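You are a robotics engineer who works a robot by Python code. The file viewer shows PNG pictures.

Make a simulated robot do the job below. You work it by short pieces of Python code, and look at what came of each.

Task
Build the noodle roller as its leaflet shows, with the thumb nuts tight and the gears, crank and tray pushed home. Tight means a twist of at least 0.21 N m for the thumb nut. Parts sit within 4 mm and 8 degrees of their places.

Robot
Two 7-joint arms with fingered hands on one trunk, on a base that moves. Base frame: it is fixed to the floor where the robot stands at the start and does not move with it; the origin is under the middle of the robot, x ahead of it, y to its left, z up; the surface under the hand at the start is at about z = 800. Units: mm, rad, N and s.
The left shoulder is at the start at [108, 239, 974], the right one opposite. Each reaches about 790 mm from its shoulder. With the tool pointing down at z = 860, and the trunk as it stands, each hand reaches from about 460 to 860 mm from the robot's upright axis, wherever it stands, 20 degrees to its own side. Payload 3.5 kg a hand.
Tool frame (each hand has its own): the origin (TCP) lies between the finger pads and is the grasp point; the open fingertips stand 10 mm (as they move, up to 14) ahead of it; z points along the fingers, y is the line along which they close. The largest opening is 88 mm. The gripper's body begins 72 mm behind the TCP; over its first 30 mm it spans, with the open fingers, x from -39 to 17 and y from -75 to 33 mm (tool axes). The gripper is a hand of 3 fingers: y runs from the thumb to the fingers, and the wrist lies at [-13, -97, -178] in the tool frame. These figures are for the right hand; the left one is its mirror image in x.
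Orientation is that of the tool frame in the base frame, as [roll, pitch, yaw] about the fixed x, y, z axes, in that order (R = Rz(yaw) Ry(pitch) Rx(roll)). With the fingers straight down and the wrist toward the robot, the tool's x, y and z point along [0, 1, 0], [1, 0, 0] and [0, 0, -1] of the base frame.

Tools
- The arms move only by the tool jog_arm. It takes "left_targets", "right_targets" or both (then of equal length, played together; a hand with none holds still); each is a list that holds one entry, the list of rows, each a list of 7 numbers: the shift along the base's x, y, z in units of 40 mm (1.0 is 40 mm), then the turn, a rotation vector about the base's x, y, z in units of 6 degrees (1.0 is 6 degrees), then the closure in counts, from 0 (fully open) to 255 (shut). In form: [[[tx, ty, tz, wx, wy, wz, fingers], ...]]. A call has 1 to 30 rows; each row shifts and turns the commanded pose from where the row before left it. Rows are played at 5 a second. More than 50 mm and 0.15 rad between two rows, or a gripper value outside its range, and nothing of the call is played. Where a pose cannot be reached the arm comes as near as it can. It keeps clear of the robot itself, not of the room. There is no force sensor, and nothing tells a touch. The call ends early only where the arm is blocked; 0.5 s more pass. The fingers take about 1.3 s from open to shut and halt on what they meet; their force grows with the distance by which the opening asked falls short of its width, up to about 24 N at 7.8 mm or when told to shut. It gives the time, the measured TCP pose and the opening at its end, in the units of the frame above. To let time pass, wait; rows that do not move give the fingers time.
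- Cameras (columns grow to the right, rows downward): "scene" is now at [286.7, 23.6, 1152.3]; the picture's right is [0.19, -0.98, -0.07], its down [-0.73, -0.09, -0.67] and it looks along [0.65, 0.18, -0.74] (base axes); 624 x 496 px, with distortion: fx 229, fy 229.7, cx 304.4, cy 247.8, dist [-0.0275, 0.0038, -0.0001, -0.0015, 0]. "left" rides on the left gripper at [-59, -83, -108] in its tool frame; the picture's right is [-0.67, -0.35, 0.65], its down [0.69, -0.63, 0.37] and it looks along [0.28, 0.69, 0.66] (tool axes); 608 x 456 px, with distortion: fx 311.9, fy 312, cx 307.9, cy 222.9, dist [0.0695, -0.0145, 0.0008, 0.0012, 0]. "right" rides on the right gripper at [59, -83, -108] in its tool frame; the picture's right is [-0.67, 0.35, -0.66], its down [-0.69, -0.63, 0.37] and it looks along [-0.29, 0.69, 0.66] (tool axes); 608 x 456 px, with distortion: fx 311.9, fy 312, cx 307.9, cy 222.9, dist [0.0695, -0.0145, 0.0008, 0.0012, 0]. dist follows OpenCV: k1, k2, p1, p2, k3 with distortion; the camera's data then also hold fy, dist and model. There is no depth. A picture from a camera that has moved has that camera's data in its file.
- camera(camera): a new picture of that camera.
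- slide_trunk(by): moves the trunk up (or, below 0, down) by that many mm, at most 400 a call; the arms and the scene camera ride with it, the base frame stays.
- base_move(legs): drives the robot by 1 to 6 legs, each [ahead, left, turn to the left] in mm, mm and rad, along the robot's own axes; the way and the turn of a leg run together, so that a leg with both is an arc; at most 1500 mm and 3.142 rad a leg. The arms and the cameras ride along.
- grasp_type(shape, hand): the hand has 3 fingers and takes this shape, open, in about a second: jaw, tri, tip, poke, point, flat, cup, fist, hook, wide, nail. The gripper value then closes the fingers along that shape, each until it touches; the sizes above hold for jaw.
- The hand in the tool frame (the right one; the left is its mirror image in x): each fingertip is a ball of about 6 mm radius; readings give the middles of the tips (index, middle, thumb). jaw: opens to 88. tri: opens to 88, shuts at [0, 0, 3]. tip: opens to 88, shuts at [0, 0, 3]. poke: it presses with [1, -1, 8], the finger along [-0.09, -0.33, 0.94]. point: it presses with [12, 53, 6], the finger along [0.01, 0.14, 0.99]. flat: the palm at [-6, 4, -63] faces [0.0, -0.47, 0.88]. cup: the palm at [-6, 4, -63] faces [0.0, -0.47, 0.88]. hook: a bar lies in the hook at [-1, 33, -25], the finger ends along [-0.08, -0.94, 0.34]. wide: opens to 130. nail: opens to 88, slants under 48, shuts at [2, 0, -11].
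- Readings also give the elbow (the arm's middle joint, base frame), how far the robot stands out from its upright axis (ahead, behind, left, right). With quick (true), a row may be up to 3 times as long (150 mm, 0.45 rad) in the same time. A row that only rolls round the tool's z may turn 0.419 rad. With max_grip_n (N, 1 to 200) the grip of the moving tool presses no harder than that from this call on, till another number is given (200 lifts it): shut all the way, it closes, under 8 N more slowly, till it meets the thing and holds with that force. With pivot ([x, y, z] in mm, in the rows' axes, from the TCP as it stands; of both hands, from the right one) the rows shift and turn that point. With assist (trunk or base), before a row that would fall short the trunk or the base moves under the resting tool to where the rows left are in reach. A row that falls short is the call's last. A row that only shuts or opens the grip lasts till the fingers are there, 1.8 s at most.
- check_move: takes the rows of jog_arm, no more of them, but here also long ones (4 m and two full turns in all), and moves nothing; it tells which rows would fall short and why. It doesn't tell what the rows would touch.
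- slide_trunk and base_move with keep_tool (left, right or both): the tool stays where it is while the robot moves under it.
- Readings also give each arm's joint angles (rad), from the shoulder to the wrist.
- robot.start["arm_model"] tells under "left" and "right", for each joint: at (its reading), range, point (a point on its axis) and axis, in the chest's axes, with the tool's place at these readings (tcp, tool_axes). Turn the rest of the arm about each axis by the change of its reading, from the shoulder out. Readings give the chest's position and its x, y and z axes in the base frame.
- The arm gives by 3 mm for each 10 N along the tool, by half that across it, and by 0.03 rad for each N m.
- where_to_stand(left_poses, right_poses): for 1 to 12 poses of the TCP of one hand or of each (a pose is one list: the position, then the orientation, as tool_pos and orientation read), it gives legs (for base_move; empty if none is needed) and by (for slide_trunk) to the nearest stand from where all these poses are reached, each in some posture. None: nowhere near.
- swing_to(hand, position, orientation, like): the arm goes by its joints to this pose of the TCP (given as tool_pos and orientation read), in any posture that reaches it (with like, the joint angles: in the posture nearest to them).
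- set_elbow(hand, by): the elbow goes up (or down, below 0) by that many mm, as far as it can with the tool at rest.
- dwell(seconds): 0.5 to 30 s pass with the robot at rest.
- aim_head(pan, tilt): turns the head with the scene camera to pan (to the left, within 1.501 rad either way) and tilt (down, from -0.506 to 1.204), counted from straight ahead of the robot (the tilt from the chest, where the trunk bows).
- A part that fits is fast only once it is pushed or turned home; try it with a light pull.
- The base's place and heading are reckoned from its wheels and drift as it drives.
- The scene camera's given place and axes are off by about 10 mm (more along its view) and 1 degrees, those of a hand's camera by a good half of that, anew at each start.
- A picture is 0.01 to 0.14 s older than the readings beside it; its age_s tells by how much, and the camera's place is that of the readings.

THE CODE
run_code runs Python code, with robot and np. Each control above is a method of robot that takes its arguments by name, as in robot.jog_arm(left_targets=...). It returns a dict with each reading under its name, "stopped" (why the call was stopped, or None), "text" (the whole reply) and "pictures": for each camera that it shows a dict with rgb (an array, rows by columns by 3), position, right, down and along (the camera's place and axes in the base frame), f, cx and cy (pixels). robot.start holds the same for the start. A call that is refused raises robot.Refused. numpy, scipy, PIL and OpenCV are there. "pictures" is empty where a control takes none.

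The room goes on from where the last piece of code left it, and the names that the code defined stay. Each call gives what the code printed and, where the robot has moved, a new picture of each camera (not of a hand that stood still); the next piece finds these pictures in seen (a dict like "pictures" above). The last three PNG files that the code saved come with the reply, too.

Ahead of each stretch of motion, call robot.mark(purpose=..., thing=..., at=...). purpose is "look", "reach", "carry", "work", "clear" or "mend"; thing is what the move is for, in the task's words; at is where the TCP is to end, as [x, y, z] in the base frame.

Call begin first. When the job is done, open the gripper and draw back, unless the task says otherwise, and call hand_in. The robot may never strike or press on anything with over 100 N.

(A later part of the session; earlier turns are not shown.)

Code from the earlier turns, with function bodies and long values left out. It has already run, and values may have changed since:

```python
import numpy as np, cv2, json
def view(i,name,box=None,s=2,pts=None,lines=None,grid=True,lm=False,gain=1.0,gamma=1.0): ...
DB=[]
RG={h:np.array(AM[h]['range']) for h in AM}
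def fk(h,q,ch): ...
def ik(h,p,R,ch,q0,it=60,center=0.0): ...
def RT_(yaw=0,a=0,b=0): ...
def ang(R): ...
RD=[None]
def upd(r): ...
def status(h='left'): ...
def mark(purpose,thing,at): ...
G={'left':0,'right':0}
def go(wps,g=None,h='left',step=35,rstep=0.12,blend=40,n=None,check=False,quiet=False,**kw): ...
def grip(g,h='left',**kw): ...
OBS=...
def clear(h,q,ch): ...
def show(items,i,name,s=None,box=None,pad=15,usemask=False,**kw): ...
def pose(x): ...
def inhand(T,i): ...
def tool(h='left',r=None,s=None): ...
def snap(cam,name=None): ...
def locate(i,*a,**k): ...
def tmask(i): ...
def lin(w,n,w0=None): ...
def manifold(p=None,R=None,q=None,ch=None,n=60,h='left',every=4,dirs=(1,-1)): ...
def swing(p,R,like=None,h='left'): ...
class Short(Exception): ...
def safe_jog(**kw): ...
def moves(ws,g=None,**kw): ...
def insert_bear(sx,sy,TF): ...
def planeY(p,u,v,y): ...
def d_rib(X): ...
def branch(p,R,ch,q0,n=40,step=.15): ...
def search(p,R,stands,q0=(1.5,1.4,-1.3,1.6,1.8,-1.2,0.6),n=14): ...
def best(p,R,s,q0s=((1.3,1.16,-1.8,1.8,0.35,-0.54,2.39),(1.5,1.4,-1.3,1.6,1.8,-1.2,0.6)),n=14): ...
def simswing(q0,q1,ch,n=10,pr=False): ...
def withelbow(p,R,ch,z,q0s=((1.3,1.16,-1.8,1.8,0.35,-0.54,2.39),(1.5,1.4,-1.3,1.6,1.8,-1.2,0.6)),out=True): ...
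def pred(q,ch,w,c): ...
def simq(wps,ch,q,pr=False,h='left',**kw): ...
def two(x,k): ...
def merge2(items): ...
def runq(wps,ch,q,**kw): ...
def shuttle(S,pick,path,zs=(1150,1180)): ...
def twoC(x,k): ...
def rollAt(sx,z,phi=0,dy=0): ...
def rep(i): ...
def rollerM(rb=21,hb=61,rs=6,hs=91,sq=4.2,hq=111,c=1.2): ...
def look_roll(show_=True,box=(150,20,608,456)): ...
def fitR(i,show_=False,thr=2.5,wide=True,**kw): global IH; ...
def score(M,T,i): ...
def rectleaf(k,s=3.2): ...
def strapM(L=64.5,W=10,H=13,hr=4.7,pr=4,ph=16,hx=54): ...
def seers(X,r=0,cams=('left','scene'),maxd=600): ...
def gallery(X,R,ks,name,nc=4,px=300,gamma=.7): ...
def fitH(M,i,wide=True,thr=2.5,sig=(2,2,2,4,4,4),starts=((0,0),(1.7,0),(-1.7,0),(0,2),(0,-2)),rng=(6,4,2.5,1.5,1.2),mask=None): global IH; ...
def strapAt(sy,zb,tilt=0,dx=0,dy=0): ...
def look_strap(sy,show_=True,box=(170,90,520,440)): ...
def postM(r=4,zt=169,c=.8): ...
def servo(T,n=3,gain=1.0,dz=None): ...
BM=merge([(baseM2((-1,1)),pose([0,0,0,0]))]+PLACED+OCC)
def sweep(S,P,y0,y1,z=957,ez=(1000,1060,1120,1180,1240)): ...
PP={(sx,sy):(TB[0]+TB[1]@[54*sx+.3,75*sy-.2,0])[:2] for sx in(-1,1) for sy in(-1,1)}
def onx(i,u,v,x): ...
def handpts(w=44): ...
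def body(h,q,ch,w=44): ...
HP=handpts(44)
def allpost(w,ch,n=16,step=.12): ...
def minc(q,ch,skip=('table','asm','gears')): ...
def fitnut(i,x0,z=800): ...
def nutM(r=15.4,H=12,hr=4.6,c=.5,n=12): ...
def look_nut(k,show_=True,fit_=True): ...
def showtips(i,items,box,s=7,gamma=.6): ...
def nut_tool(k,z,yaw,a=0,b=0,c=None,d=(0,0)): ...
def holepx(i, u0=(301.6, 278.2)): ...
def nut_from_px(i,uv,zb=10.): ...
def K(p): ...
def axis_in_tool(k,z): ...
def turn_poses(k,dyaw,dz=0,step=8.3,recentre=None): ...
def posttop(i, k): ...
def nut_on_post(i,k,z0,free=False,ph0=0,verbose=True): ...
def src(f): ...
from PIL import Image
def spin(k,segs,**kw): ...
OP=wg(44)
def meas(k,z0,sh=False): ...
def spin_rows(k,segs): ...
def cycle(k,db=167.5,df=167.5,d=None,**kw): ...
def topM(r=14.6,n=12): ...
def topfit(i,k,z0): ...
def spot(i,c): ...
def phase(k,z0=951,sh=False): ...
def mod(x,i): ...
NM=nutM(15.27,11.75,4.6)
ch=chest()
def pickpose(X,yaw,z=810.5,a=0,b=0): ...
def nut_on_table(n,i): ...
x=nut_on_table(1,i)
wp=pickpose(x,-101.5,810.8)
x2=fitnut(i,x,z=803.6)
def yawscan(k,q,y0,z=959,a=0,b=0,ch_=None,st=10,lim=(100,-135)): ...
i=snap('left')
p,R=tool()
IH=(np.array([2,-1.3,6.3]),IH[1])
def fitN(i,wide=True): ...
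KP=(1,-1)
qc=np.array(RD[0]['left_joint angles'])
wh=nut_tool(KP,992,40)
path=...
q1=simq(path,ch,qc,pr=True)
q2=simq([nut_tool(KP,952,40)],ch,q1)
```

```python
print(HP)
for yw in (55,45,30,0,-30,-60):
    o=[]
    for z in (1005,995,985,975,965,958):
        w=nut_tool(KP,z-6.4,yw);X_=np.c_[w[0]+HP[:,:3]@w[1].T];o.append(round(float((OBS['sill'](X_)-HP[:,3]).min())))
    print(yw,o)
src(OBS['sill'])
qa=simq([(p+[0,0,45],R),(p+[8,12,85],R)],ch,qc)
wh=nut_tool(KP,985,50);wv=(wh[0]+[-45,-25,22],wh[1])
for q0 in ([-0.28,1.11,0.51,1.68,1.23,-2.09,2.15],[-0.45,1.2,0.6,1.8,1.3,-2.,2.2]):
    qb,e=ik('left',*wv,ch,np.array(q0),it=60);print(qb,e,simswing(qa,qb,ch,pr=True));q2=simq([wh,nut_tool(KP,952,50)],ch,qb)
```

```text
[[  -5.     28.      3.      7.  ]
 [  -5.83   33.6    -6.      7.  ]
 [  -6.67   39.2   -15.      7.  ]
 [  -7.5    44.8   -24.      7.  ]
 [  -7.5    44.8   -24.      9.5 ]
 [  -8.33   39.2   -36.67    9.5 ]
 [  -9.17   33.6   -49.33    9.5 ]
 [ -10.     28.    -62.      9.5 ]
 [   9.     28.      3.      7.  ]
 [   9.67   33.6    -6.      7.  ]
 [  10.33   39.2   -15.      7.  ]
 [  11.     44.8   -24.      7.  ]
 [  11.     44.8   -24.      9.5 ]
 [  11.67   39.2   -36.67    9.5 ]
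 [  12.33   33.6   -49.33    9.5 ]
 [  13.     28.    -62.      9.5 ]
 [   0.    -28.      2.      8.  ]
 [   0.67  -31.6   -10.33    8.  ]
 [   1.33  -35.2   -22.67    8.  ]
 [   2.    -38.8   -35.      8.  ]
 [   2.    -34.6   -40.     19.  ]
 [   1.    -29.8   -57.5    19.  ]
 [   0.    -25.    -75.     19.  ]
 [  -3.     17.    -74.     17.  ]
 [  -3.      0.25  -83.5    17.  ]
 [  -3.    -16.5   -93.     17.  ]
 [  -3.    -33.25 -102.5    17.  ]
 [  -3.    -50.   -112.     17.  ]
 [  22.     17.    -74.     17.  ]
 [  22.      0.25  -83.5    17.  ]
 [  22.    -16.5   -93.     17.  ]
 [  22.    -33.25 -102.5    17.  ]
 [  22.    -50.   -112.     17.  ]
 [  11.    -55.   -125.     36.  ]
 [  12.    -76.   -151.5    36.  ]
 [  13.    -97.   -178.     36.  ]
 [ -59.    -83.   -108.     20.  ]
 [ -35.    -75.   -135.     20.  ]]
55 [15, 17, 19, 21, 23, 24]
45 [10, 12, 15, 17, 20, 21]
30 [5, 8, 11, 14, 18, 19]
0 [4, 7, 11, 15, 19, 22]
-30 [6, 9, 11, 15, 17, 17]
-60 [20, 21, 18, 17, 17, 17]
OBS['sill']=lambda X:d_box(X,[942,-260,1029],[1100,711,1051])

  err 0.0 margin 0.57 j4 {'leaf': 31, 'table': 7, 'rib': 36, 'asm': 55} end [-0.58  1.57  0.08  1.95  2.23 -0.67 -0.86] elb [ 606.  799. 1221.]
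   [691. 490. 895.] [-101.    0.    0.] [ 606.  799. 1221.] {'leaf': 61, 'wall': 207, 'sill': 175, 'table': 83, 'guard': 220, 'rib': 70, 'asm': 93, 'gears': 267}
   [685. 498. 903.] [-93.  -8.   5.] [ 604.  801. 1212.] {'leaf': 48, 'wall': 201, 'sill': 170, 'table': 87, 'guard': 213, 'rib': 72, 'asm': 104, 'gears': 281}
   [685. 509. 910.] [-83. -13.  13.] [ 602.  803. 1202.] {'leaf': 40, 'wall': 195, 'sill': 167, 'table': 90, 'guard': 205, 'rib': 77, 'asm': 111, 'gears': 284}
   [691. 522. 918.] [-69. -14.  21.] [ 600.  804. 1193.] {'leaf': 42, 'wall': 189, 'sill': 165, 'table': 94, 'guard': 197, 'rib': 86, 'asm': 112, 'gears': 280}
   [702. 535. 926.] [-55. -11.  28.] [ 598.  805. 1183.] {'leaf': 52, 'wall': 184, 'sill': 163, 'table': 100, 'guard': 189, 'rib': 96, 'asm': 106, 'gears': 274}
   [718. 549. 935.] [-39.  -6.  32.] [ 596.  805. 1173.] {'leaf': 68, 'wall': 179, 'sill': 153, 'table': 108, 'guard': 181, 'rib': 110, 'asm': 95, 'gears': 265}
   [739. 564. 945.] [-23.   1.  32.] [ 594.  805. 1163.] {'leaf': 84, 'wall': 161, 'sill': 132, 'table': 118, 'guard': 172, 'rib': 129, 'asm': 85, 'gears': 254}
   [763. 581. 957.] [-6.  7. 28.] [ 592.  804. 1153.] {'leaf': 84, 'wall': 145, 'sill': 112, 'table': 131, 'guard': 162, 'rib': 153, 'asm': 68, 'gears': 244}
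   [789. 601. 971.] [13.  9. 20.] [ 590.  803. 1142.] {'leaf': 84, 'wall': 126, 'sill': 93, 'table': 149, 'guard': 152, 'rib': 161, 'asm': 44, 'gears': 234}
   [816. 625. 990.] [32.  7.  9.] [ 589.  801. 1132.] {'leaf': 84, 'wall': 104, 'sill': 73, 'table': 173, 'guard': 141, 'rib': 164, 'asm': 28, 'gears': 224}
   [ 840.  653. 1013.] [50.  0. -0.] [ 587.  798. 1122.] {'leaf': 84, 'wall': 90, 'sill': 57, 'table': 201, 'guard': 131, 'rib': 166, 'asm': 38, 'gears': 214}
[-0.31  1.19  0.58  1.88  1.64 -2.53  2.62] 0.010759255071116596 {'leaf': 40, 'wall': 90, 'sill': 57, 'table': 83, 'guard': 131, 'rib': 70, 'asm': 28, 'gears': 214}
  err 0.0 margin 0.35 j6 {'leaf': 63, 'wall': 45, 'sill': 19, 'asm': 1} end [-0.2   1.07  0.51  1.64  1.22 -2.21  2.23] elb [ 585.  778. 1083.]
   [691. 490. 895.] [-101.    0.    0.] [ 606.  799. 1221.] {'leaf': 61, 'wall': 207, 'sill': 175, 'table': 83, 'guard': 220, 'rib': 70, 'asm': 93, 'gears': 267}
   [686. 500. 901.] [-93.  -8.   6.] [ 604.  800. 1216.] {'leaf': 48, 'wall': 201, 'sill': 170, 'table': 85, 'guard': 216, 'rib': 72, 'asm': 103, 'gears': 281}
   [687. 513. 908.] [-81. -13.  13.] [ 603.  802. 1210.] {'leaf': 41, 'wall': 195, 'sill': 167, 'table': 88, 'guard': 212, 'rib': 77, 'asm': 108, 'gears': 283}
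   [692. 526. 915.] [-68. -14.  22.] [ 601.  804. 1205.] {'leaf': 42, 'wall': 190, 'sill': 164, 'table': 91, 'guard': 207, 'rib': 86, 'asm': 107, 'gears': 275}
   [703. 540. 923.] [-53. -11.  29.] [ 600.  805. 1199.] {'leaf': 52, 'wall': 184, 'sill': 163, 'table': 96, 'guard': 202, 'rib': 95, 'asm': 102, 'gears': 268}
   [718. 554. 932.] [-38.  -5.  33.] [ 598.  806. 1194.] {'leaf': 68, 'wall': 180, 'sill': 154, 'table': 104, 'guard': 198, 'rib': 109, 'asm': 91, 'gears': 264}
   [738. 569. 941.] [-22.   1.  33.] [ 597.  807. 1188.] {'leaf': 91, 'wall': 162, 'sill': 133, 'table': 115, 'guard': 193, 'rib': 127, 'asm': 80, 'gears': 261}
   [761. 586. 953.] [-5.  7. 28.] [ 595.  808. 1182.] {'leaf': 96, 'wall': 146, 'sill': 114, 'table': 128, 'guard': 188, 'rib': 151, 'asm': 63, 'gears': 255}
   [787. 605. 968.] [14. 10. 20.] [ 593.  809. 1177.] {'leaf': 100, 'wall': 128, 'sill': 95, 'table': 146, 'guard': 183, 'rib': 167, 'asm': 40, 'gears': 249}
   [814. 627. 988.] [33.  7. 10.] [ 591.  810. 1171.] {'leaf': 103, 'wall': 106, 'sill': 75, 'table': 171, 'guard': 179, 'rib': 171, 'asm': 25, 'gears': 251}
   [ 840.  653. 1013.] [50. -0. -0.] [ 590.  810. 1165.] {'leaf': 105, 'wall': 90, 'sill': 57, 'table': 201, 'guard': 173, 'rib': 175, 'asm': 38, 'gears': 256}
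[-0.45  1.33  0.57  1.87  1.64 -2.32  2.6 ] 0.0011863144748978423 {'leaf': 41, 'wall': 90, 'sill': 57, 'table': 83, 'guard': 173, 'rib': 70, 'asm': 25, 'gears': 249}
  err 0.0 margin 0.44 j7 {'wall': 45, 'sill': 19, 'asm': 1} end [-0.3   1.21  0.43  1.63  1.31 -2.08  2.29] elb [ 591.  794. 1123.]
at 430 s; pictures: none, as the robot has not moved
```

```python
wv=(wh[0]+[-42,-28,26],wh[1]);qb,e=ik('left',*wv,ch,np.array([-0.42,1.28,0.57,1.87,1.64,-2.35,2.6]),it=60)
lift=[(p+[0,0,45],R),(p+[10,14,105],R)];qa=simq(lift,ch,qc);print(simswing(qa,qb,ch))
mark('carry','thumb nut',nut_tool(KP,955,50)[0])
go(lift,step=28,blend=15)
swing(*wv,like=qb)
i=look_nut(KP)
```

```text
err 0.0 margin 0.45 j1 {'leaf': 31, 'table': 6, 'rib': 36, 'asm': 55} end [-0.7   1.59  0.23  1.96  2.27 -0.71 -0.85] elb [ 602.  802. 1234.]
{'leaf': 39, 'wall': 87, 'sill': 54, 'table': 103, 'guard': 169, 'rib': 78, 'asm': 30, 'gears': 251}
left tcp [694.02 492.05 915.9 ] ang [-101.4     0.11    0.26] w 22.4 q [-0.738, 1.583, 0.269, 1.972, 2.264, -0.71, -0.85] elb [ 599.  805. 1233.] rob [169.58 480.81 -54.48] tr [-292.0, 163.0] t 431.6  
left tcp [ 843.68  649.92 1017.  ] ang [50.04 -0.06 -0.03] w 22.7 q [-0.471, 1.347, 0.572, 1.873, 1.644, -2.304, 2.604] elb [ 592.  811. 1175.] rob [169.58 480.81 -54.48] tr [-292.0, 163.0] t 434.8  
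score [7.72, 7.17, 7.69] dx [ 0.63  0.02 -0.13 -2.62 -0.63  0.08] IH [ 3.05 -2.65  6.59]
  tilt in hand [-1.01 -0.02]
fit [-0.41 -0.2   0.89 -0.03 -0.06  0.03] n [693] med 0.34 sd [0.16 0.19 0.17 0.04 0.04 0.04]
nut vs post [ -42.46  -27.01 1010.81] tilt [ 0.69 -0.74] phase 13.3 d [-0.41 -0.2   0.89]
at 435 s; pictures: scene, left, a.png
```

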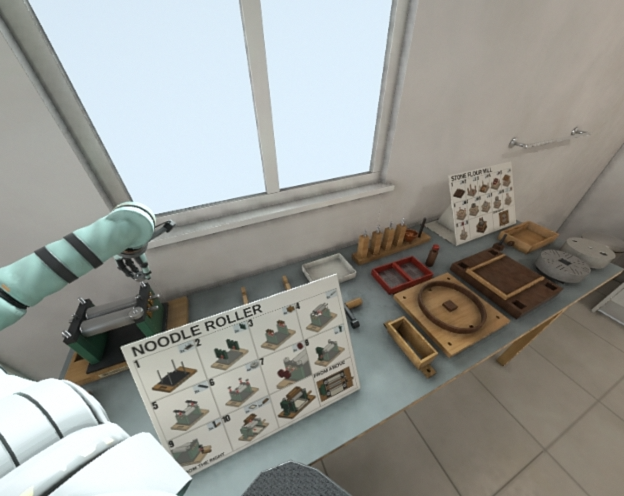

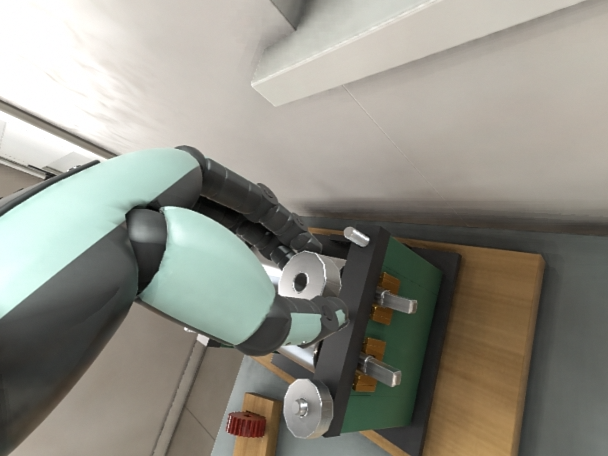

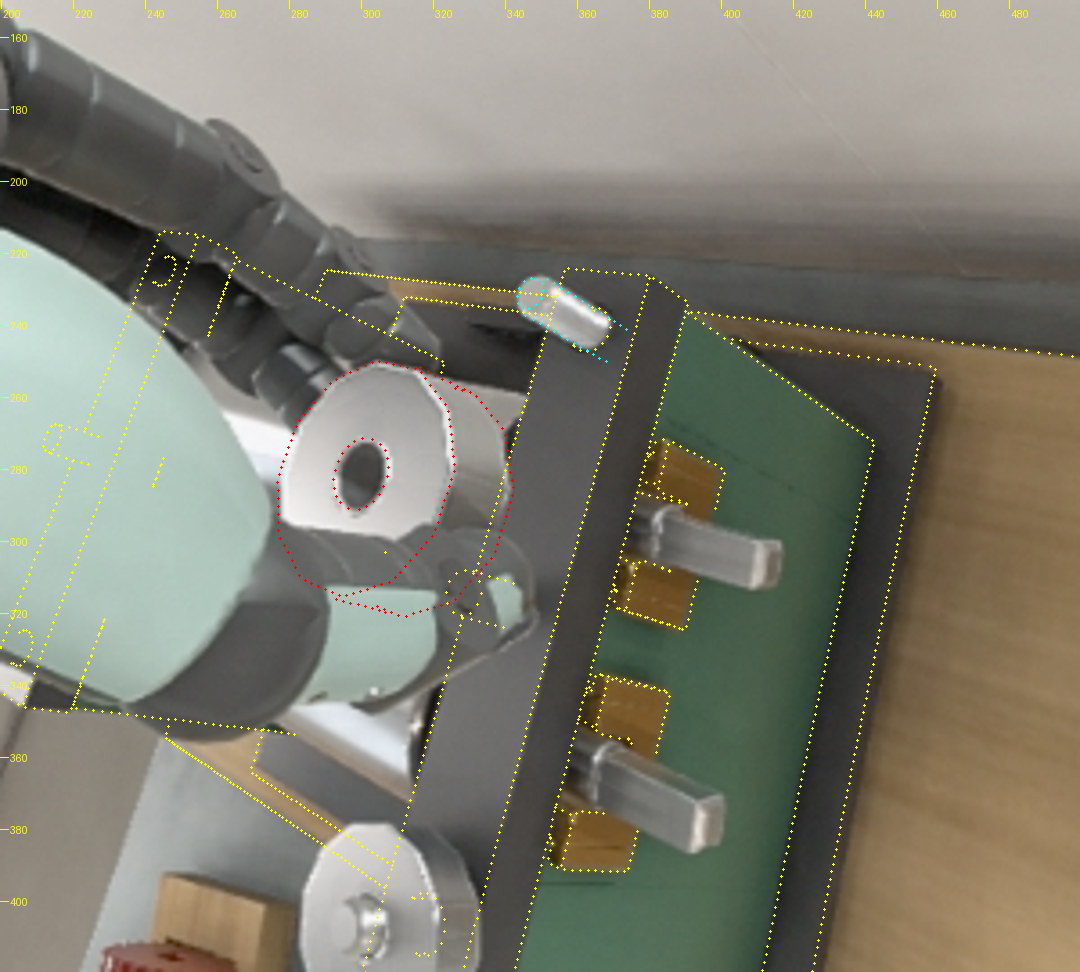

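```python
print(RD[0]['left_fingertips'],holepx(i))
BIAS=np.array([.4,.4,0])
def ntool(k,z,yaw): return nut_tool(k,z,yaw,c=IH[0]+BIAS)
def nerr(k):
    p,R=tool();c=p+R@(IH[0]+BIAS);return c-[*PP[k],0]
wh=ntool(KP,976,50)
go([(wh[0]+[-4,-3,12],wh[1]),wh],step=14,blend=6)
i=look_nut(KP);print('err',nerr(KP),RD[0]['left_fingertips'])
```

```text
[[-5.5, 15.1, 2.7], [9.1, 14.9, 2.8], [0.3, -20.8, 1.7]] (array([300.04, 281.73]), array([12.76, 19.21]))
left tcp [884.93 674.58 981.8 ] ang [49.87  0.11 -0.09] w 22.9 q [-0.349, 1.272, 0.473, 1.669, 1.4, -2.107, 2.335] elb [ 596.  798. 1147.] rob [169.58 480.81 -54.48] tr [-292.0, 163.0] t 436.5  
score [8.93, 8.59, 8.56] dx [-0.01 -0.21 -0.12  1.11  0.61  1.81] IH [ 3.21 -2.52  6.71]
  tilt in hand [0.82 0.54]
fit [ 0.3  -0.44  1.16  0.04  0.04  0.05] n [661] med 0.23 sd [0.11 0.15 0.1  0.04 0.03 0.03]
nut vs post [ -0.6   -1.57 975.1 ] tilt [-0.27  0.82] phase 14.3 d [ 0.3  -0.44  1.16]
err [ -0.65  -1.01 975.11] [[-5.5, 15.1, 2.7], [9.1, 14.9, 2.8], [-0.9, -20.3, 2.3]]
at 436 s; pictures: scene, left, a.png
```

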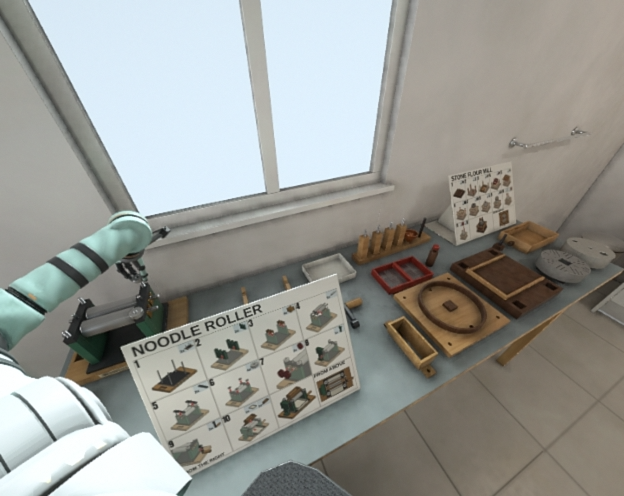

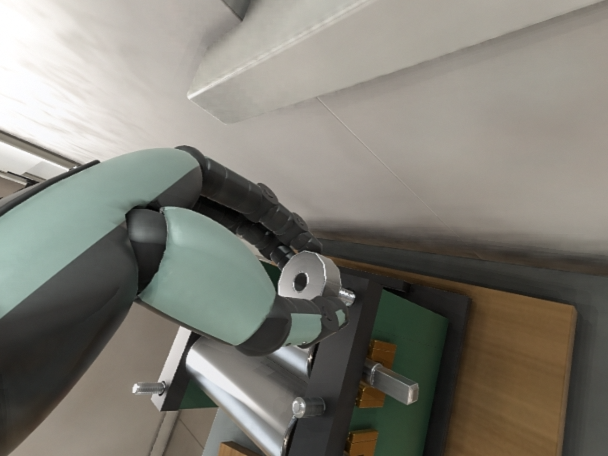

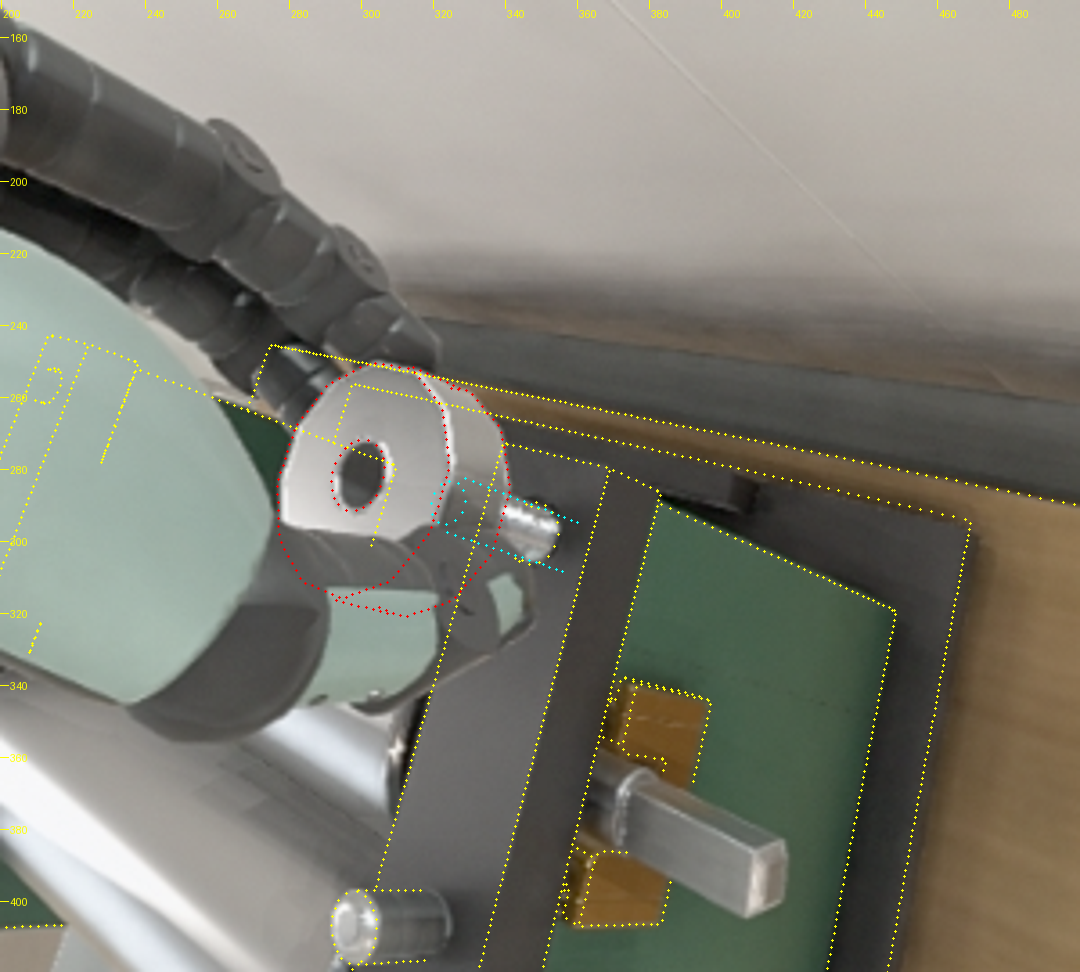

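```python
def nstep(k,z,gain=.8,n=2):
    e=nerr(k);p,R=tool();moves(lin((p+[-gain*e[0],-gain*e[1],z-e[2]],R),n));status()
nstep(KP,972)
i=look_nut(KP,fit_=False);print('err',nerr(KP),RD[0]['left_fingertips'],holepx(i))
```

```text
left tcp [885.92 675.91 978.7 ] ang [50.38  0.11 -0.09] w 22.9 q [-0.344, 1.269, 0.464, 1.658, 1.391, -2.1, 2.335] elb [ 595.  797. 1145.] rob [169.58 480.81 -54.48] tr [-292.0, 163.0] t 437.1  
fit [-1.25  0.79  0.78  0.01  0.03  0.09] n [670] med 0.21 sd [0.1  0.14 0.1  0.04 0.03 0.03]
nut vs post [  0.51  -0.   971.82] tilt [-0.31  0.81] phase 14.8 d [-1.25  0.79  0.78]
err [  0.46   0.56 971.82] [[-5.5, 15.1, 2.7], [9.1, 14.9, 2.8], [-0.9, -20.3, 2.3]] (array([300.01, 281.54]), array([12.66, 18.85]))
at 437 s; pictures: scene, left, a.png
```

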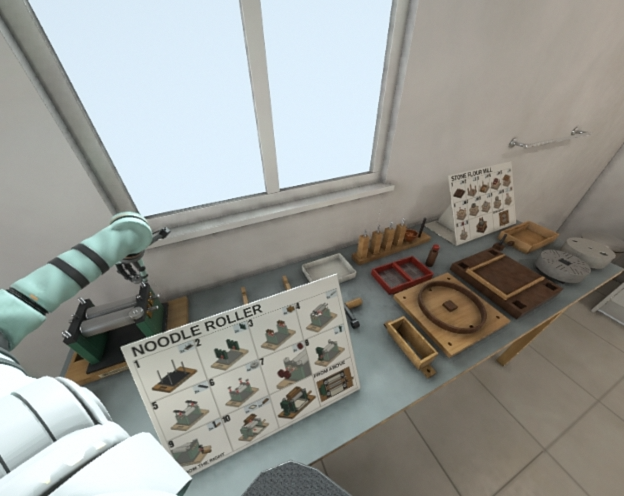

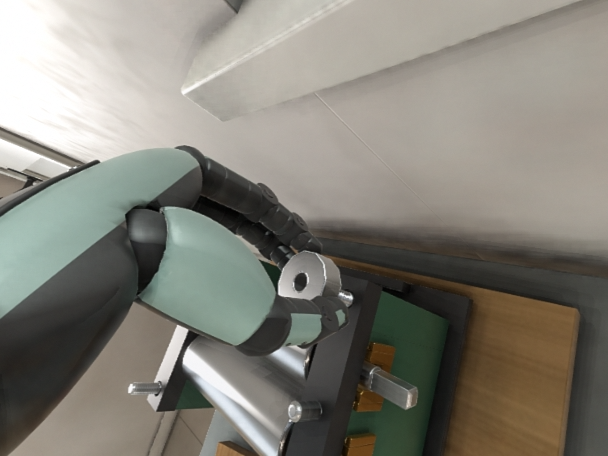

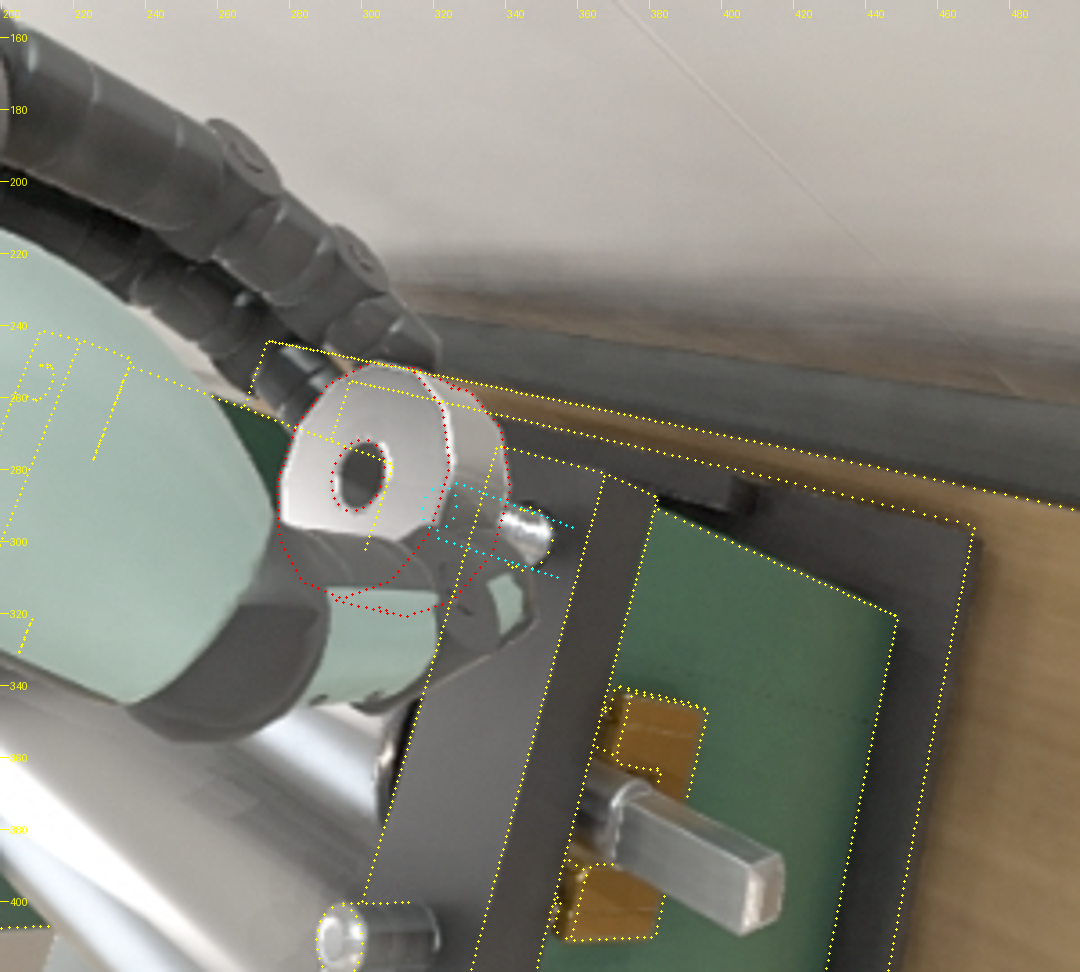

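```python
nstep(KP,966,.4,3)
i=look_nut(KP,fit_=False,show_=False);print('err',nerr(KP),RD[0]['left_fingertips'],holepx(i))
```

```text
left tcp [886.55 676.49 973.8 ] ang [50.38  0.11 -0.03] w 23.4 q [-0.339, 1.264, 0.452, 1.651, 1.375, -2.086, 2.33] elb [ 598.  797. 1139.] rob [169.58 480.81 -54.48] tr [-292.0, 163.0] t 438.0  
fit [-0.88  0.67  1.53  0.04  0.03  0.03] n [666] med 0.21 sd [0.1  0.15 0.1  0.04 0.03 0.03]
nut vs post [  0.55  -0.11 966.94] tilt [-0.18  0.87] phase 14.8 d [-0.88  0.67  1.53]
err [  0.5    0.46 966.94] [[-5.5, 15.1, 2.7], [9.1, 14.9, 2.8], [-0.9, -20.3, 2.3]] (array([299.88, 281.56]), array([12.48, 18.91]))
at 438 s; pictures: scene, left
```

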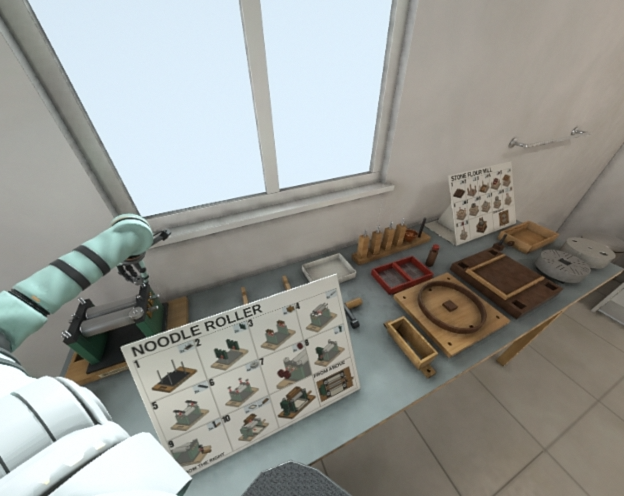

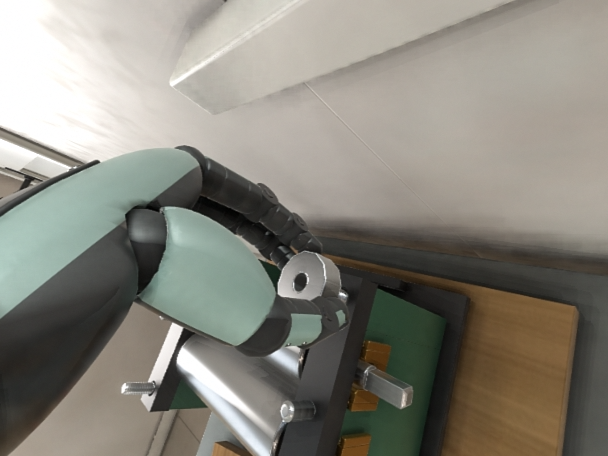

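```python
nstep(KP,954.6,.3,5)
i=look_nut(KP,fit_=False,show_=False);print('err',nerr(KP),RD[0]['left_fingertips'],holepx(i));view(i,'a.png',box=(250,220,370,340),s=6,gamma=.7)
qc=np.array(RD[0]['left_joint angles']);o=yawscan(KP,qc,50,st=12,lim=(64,-100))
```

```text
left tcp [886.01 675.89 962.4 ] ang [50.38  0.11 -0.09] w 23.2 q [-0.328, 1.248, 0.426, 1.644, 1.344, -2.059, 2.323] elb [ 595.  795. 1138.] rob [169.58 480.81 -54.48] tr [-292.0, 163.0] t 439.4  
fit [-1.28 -0.87  0.78  0.07  0.01 -0.01] n [657] med 0.25 sd [0.1  0.14 0.1  0.04 0.02 0.03]
nut vs post [ -0.07  -0.9  955.86] tilt [-0.27  0.81] phase 14.8 d [-1.28 -0.87  0.78]
err [ -0.12  -0.33 955.86] [[-5.1, 14.2, 2.5], [9.1, 14.9, 2.8], [0.5, -20.5, 2.1]] (array([299.3 , 281.28]), array([13.33, 19.09]))
   -94 [-0.14  1.26  0.55  0.87  2.42 -1.95 -0.89] m 0.44 j5 {'wall': 28, 'sill': 20} [ 614.  772. 1135.]
   -82 [-0.28  1.22  0.64  1.03  2.31 -1.75 -0.75] m 0.55 j5 {'sill': 19} [ 594.  793. 1128.]
   -70 [-0.38  1.17  0.7   1.18  2.18 -1.57 -0.59] m 0.68 j5 {'sill': 16} [ 576.  810. 1123.]
   -58 [-0.46  1.13  0.74  1.31  2.03 -1.4  -0.39] m 0.69 j1 {'sill': 15} [ 560.  823. 1121.]
   -46 [-0.53  1.11  0.75  1.43  1.86 -1.27 -0.15] m 0.62 j1 {'wall': 44, 'sill': 15} [ 547.  833. 1122.]
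   -34 [-0.57  1.1   0.75  1.53  1.67 -1.19  0.15] m 0.58 j1 {'wall': 40, 'sill': 17} [ 539.  840. 1123.]
   -22 [-0.6   1.09  0.74  1.61  1.48 -1.18  0.48] m 0.55 j1 {'wall': 38, 'sill': 19} [ 535.  843. 1125.]
   -10 [-0.59  1.09  0.72  1.68  1.32 -1.25  0.82] m 0.56 j1 {'wall': 37, 'sill': 22} [ 536.  843. 1124.]
   2 [-0.57  1.11  0.68  1.72  1.22 -1.37  1.15] m 0.58 j1 {'wall': 38, 'sill': 23} [ 541.  839. 1123.]
   14 [-0.53  1.13  0.64  1.74  1.17 -1.52  1.46] m 0.62 j1 {'wall': 38, 'sill': 22} [ 550.  832. 1123.]
   26 [-0.48  1.16  0.58  1.73  1.18 -1.7   1.75] m 0.68 j1 {'wall': 40, 'sill': 22} [ 562.  823. 1125.]
   38 [-0.41  1.2   0.51  1.7   1.24 -1.88  2.04] m 0.74 j1 {'wall': 44, 'sill': 23} [ 576.  811. 1128.]
   50 [-0.33  1.24  0.42  1.65  1.34 -2.05  2.32] m 0.68 j7 {'sill': 26} [ 591.  798. 1132.]
   62 [-0.24  1.28  0.34  1.58  1.47 -2.22  2.59] m 0.41 j7 {'sill': 29} [ 605.  783. 1136.]
at 439 s; pictures: scene, left, a.png
```

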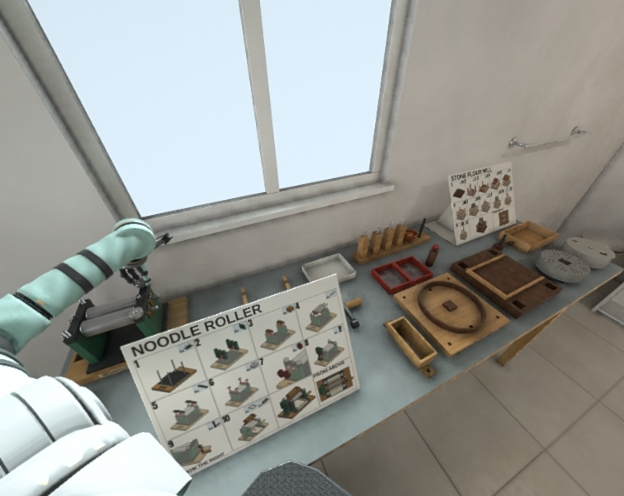

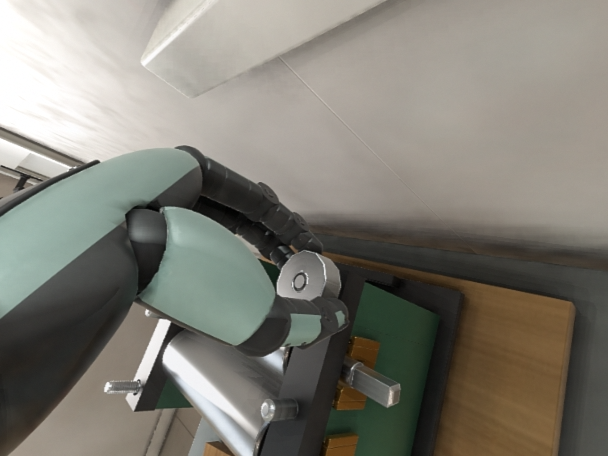

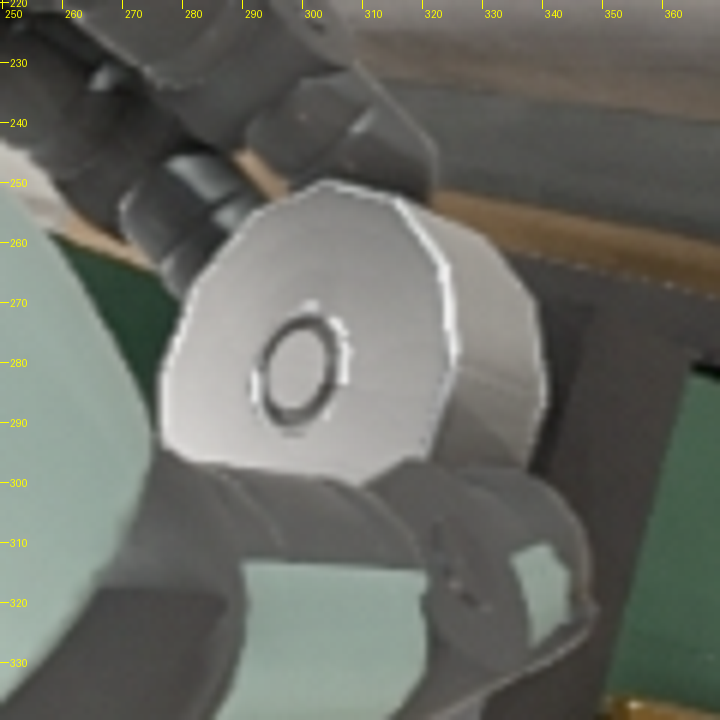

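```python
mark('work','thumb nut',[*PP[KP],959])
PIVT=IH[0]+BIAS;PIVT[2]=0
r=spin(KP,[(-138,255,8),(0,OP,1)],max_grip_n=9)
def meas(k,z0,sh=False):
    i=snap('left');locate(i,BM,rng=(5,3,2,1.5,1.5));r=nut_on_post(i,k,z0);a=axis_in_tool(k,958)
    print('  nut z %.2f ph %.1f'%(r[1][0],r[1][1]%30),r[1][2:],'sc %.1f'%r[0],'axis',a[:2],'tcp',tool()[0],'pic',i)
    if sh: show([r[2],(postM(3.85,167.2),(np.array([*PP[k],800.]),np.eye(3)))],i,'a.png',box=(230,200,400,360),s=5,gamma=.7)
    return r[1][0],i
zz,i=meas(KP,955,True)
```

```text
left tcp [879.22 674.13 961.3 ] ang [-87.82   0.23   0.15] w 42.8 q [-0.246, 1.206, 0.658, 1.023, 2.335, -1.861, -0.78] elb [ 600.  788. 1125.] rob [169.58 480.81 -54.48] tr [-292.0, 163.0] t 442.3  
fit [ 2.06  0.78  1.01 -0.05  0.05 -0.1 ] n [334] med 0.31 sd [0.16 0.14 0.19 0.05 0.05 0.04]
  nut z 954.66 ph 0.9 [-0.16 -0.16] sc 7.7 axis [ 3.17 -2.91] tcp [879.   674.99 959.92] pic 212
at 442 s; pictures: scene, left, a.png
```

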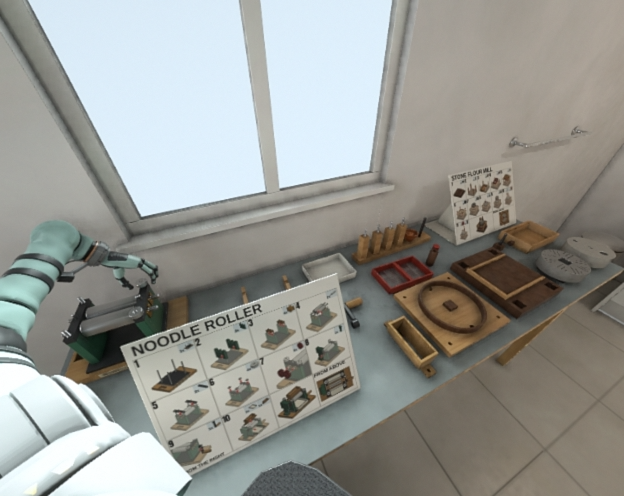

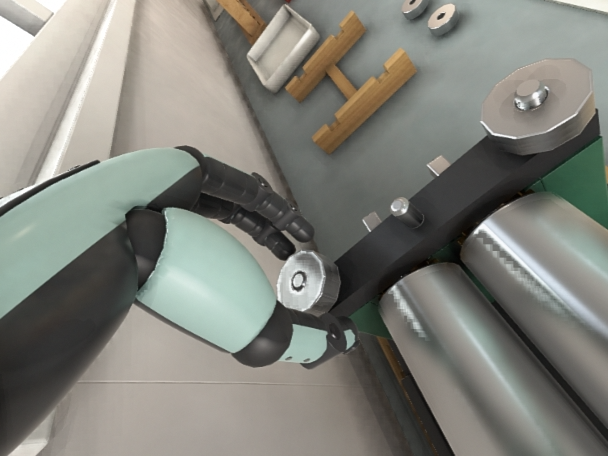

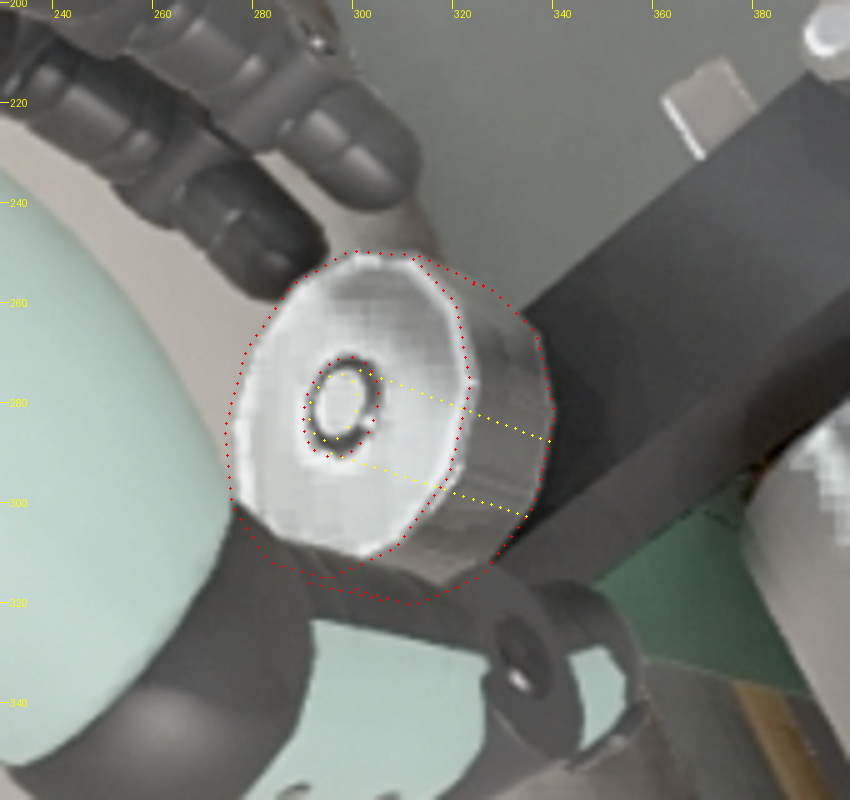

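```python
PIVT=np.array([1.3,-.8,0])
def recentre(k,gain=.7,zt=959.8):
    p,R=tool();a=axis_in_tool(k,958);d=R@np.array([a[0]-PIVT[0],a[1]-PIVT[1],0])*gain;d[2]=(zt-p[2])*gain;return d
tot=138
for n in range(5):
    d=recentre(KP);d=d if np.linalg.norm(d)>1.3 else None
    r=cycle(KP,146,146,d=d);tot+=146;zz,i=meas(KP,zz-.5,n==4);print('   tot',tot,'d',d)
```

```text
left tcp [881.53 676.92 959.7 ] ang [-87.47   0.    -0.15] w 43.0 q [-0.267, 1.234, 0.628, 1.002, 2.375, -1.831, -0.808] elb [ 602.  786. 1131.] rob [169.58 480.81 -54.48] tr [-292.0, 163.0] t 447.6  
fit [ 1.6   0.78  1.81 -0.03  0.02 -0.08] n [354] med 0.33 sd [0.16 0.15 0.17 0.05 0.05 0.04]
  nut z 954.07 ph 21.8 [-0.25 -0.2 ] sc 6.9 axis [ 1.46 -0.76] tcp [880.62 677.21 958.36] pic 213
   tot 284 d [ 1.24  1.53 -0.08]
left tcp [879.2 677.5 961.3] ang [-87.47   0.    -0.15] w 43.3 q [-0.276, 1.239, 0.614, 1.005, 2.384, -1.813, -0.819] elb [ 600.  788. 1135.] rob [169.58 480.81 -54.48] tr [-292.0, 163.0] t 453.3  
fit [ 1.74  0.11  1.45 -0.02  0.02 -0.09] n [353] med 0.36 sd [0.15 0.14 0.16 0.05 0.05 0.04]
  nut z 953.49 ph 21.9 [-0.13 -0.14] sc 6.9 axis [ 2.27 -1.06] tcp [879.82 676.89 959.46] pic 214
   tot 430 d None
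left tcp [881.1 676.8 961.5] ang [-87.59  -0.11  -0.15] w 42.8 q [-0.291, 1.265, 0.585, 0.997, 2.419, -1.787, -0.84] elb [ 601.  791. 1143.] rob [169.58 480.81 -54.48] tr [-292.0, 163.0] t 458.6  
fit [ 1.11 -0.6   0.66  0.    0.02 -0.08] n [359] med 0.35 sd [0.16 0.15 0.2  0.05 0.05 0.04]
  nut z 952.33 ph 17.7 [-0.1  -0.07] sc 6.5 axis [ 1.14 -1.65] tcp [880.97 676.34 959.12] pic 215
   tot 576 d None
left tcp [880.91 677.35 960.3 ] ang [-87.76   0.06   0.03] w 42.7 q [-0.325, 1.29, 0.562, 1.004, 2.454, -1.752, -0.86] elb [ 602.  793. 1149.] rob [169.58 480.81 -54.48] tr [-292.0, 163.0] t 463.9  
fit [ 1.96  1.03  1.26 -0.03  0.04 -0.09] n [355] med 0.31 sd [0.16 0.15 0.17 0.05 0.05 0.04]
  nut z 952.54 ph 23.9 [-0.11 -0.13] sc 6.6 axis [ 1.63 -0.85] tcp [880.45 677.11 959.22] pic 216
   tot 722 d None
left tcp [879.32 678.09 961.  ] ang [-87.76   0.06  -0.03] w 44.0 q [-0.326, 1.288, 0.56, 1.002, 2.456, -1.749, -0.867] elb [ 602.  794. 1148.] rob [169.6  480.91 -54.48] tr [-292.0, 163.0] t 469.3  
fit [ 1.89  0.35  0.74 -0.01  0.03 -0.06] n [355] med 0.35 sd [0.16 0.15 0.17 0.05 0.05 0.04]
  nut z 952.02 ph 1.6 [-0.23 -0.19] sc 6.6 axis [ 1.9  -0.28] tcp [880.16 677.68 958.78] pic 217
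   tot 868 d None
at 469 s; pictures: scene, left, a.png
```

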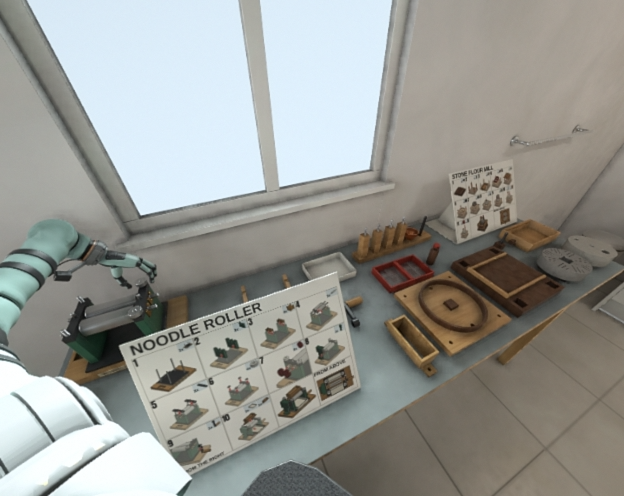

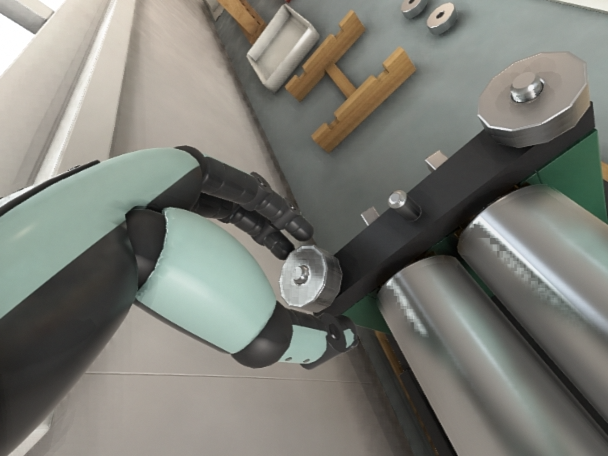

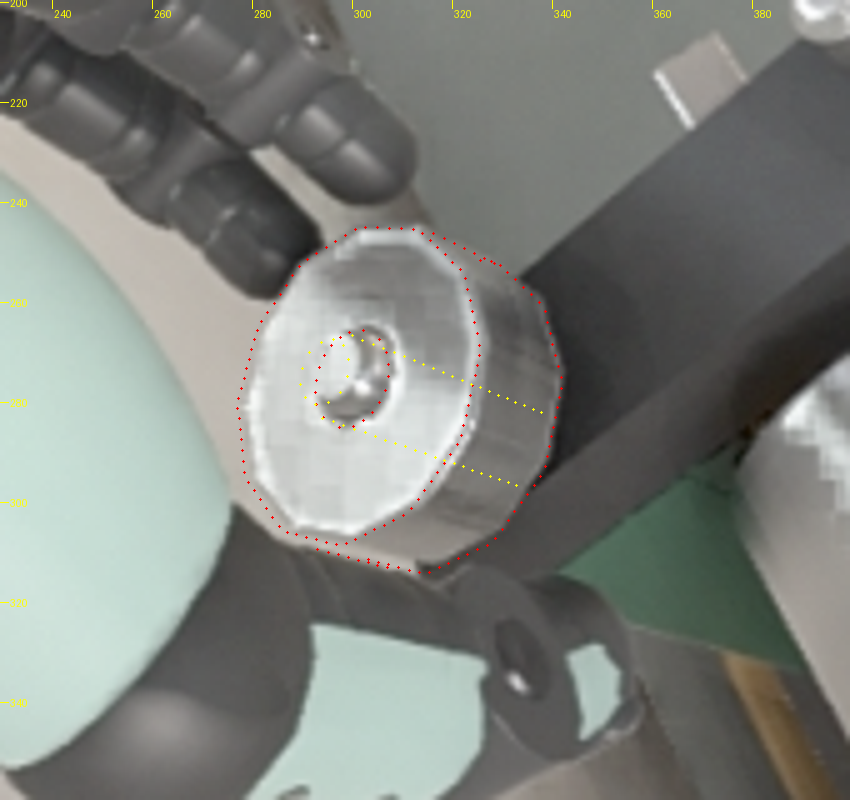

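```python
for n in range(4):
    d=recentre(KP);d=d if np.linalg.norm(d)>1.5 else None
    r=cycle(KP,146,146,d=d);tot+=146;zz,i=meas(KP,zz-.5,n==3);print('   tot',tot,'d',d)
def strip(ids,name='b.png'):
    W=Image.new('RGB',(5*380,380*((len(ids)+4)//5)))
    for n,i in enumerate(ids):
        im=Image.fromarray(DB[i]['rgb']).crop((270,238,346,314)).resize((380,380),Image.LANCZOS);W.paste(im,((n%5)*380,(n//5)*380))
    W.save(name)
strip(list(range(212,i+1)))
```

```text
left tcp [880.5  677.84 960.9 ] ang [-87.82  -0.06  -0.09] w 42.7 q [-0.318, 1.288, 0.552, 0.995, 2.456, -1.751, -0.869] elb [ 604.  795. 1148.] rob [169.5  480.93 -54.48] tr [-292.0, 163.0] t 474.6  
fit [ 1.87 -0.28  1.12  0.    0.04 -0.09] n [364] med 0.35 sd [0.16 0.14 0.17 0.05 0.05 0.04]
  nut z 951.07 ph 24.9 [-0.1  -0.12] sc 6.5 axis [ 1.87 -0.76] tcp [880.21 677.21 959.3 ] pic 218
   tot 1014 d None
left tcp [880.75 677.59 960.8 ] ang [-87.64  -0.17   0.09] w 41.1 q [-0.321, 1.293, 0.543, 0.997, 2.459, -1.742, -0.869] elb [ 603.  795. 1148.] rob [169.58 480.81 -54.48] tr [-292.0, 163.0] t 480.1  
fit [ 1.27 -0.84  1.73  0.    0.02 -0.12] n [352] med 0.36 sd [0.16 0.14 0.17 0.05 0.05 0.04]
  nut z 950.99 ph 10.0 [-0.02 -0.08] sc 6.4 axis [ 1.66 -0.85] tcp [880.43 677.11 959.33] pic 219
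   tot 1160 d None
left tcp [880.12 677.51 960.5 ] ang [-87.76   0.06   0.21] w 43.9 q [-0.33, 1.292, 0.543, 1.005, 2.456, -1.728, -0.876] elb [ 600.  795. 1152.] rob [169.58 480.81 -54.48] tr [-292.0, 163.0] t 485.4  
fit [ 1.3   0.36  1.58 -0.01  0.01 -0.03] n [353] med 0.31 sd [0.16 0.14 0.17 0.05 0.05 0.04]
  nut z 950.23 ph 28.2 [-0.13 -0.13] sc 6.2 axis [ 2.29 -1.04] tcp [879.8  676.89 958.86] pic 220
   tot 1306 d None
left tcp [881.53 677.43 960.6 ] ang [-87.93   0.06  -0.02] w 41.9 q [-0.316, 1.29, 0.539, 0.993, 2.457, -1.74, -0.881] elb [ 603.  795. 1149.] rob [169.58 480.81 -54.48] tr [-292.0, 163.0] t 490.7  
fit [ 1.77  1.36  1.33 -0.04  0.02 -0.05] n [353] med 0.35 sd [0.16 0.14 0.16 0.05 0.05 0.04]
  nut z 949.34 ph 7.4 [-0.17 -0.11] sc 6.1 axis [ 1.39 -1.29] tcp [880.71 676.69 959.27] pic 221
   tot 1452 d None
at 491 s; pictures: scene, a.png, b.png
```

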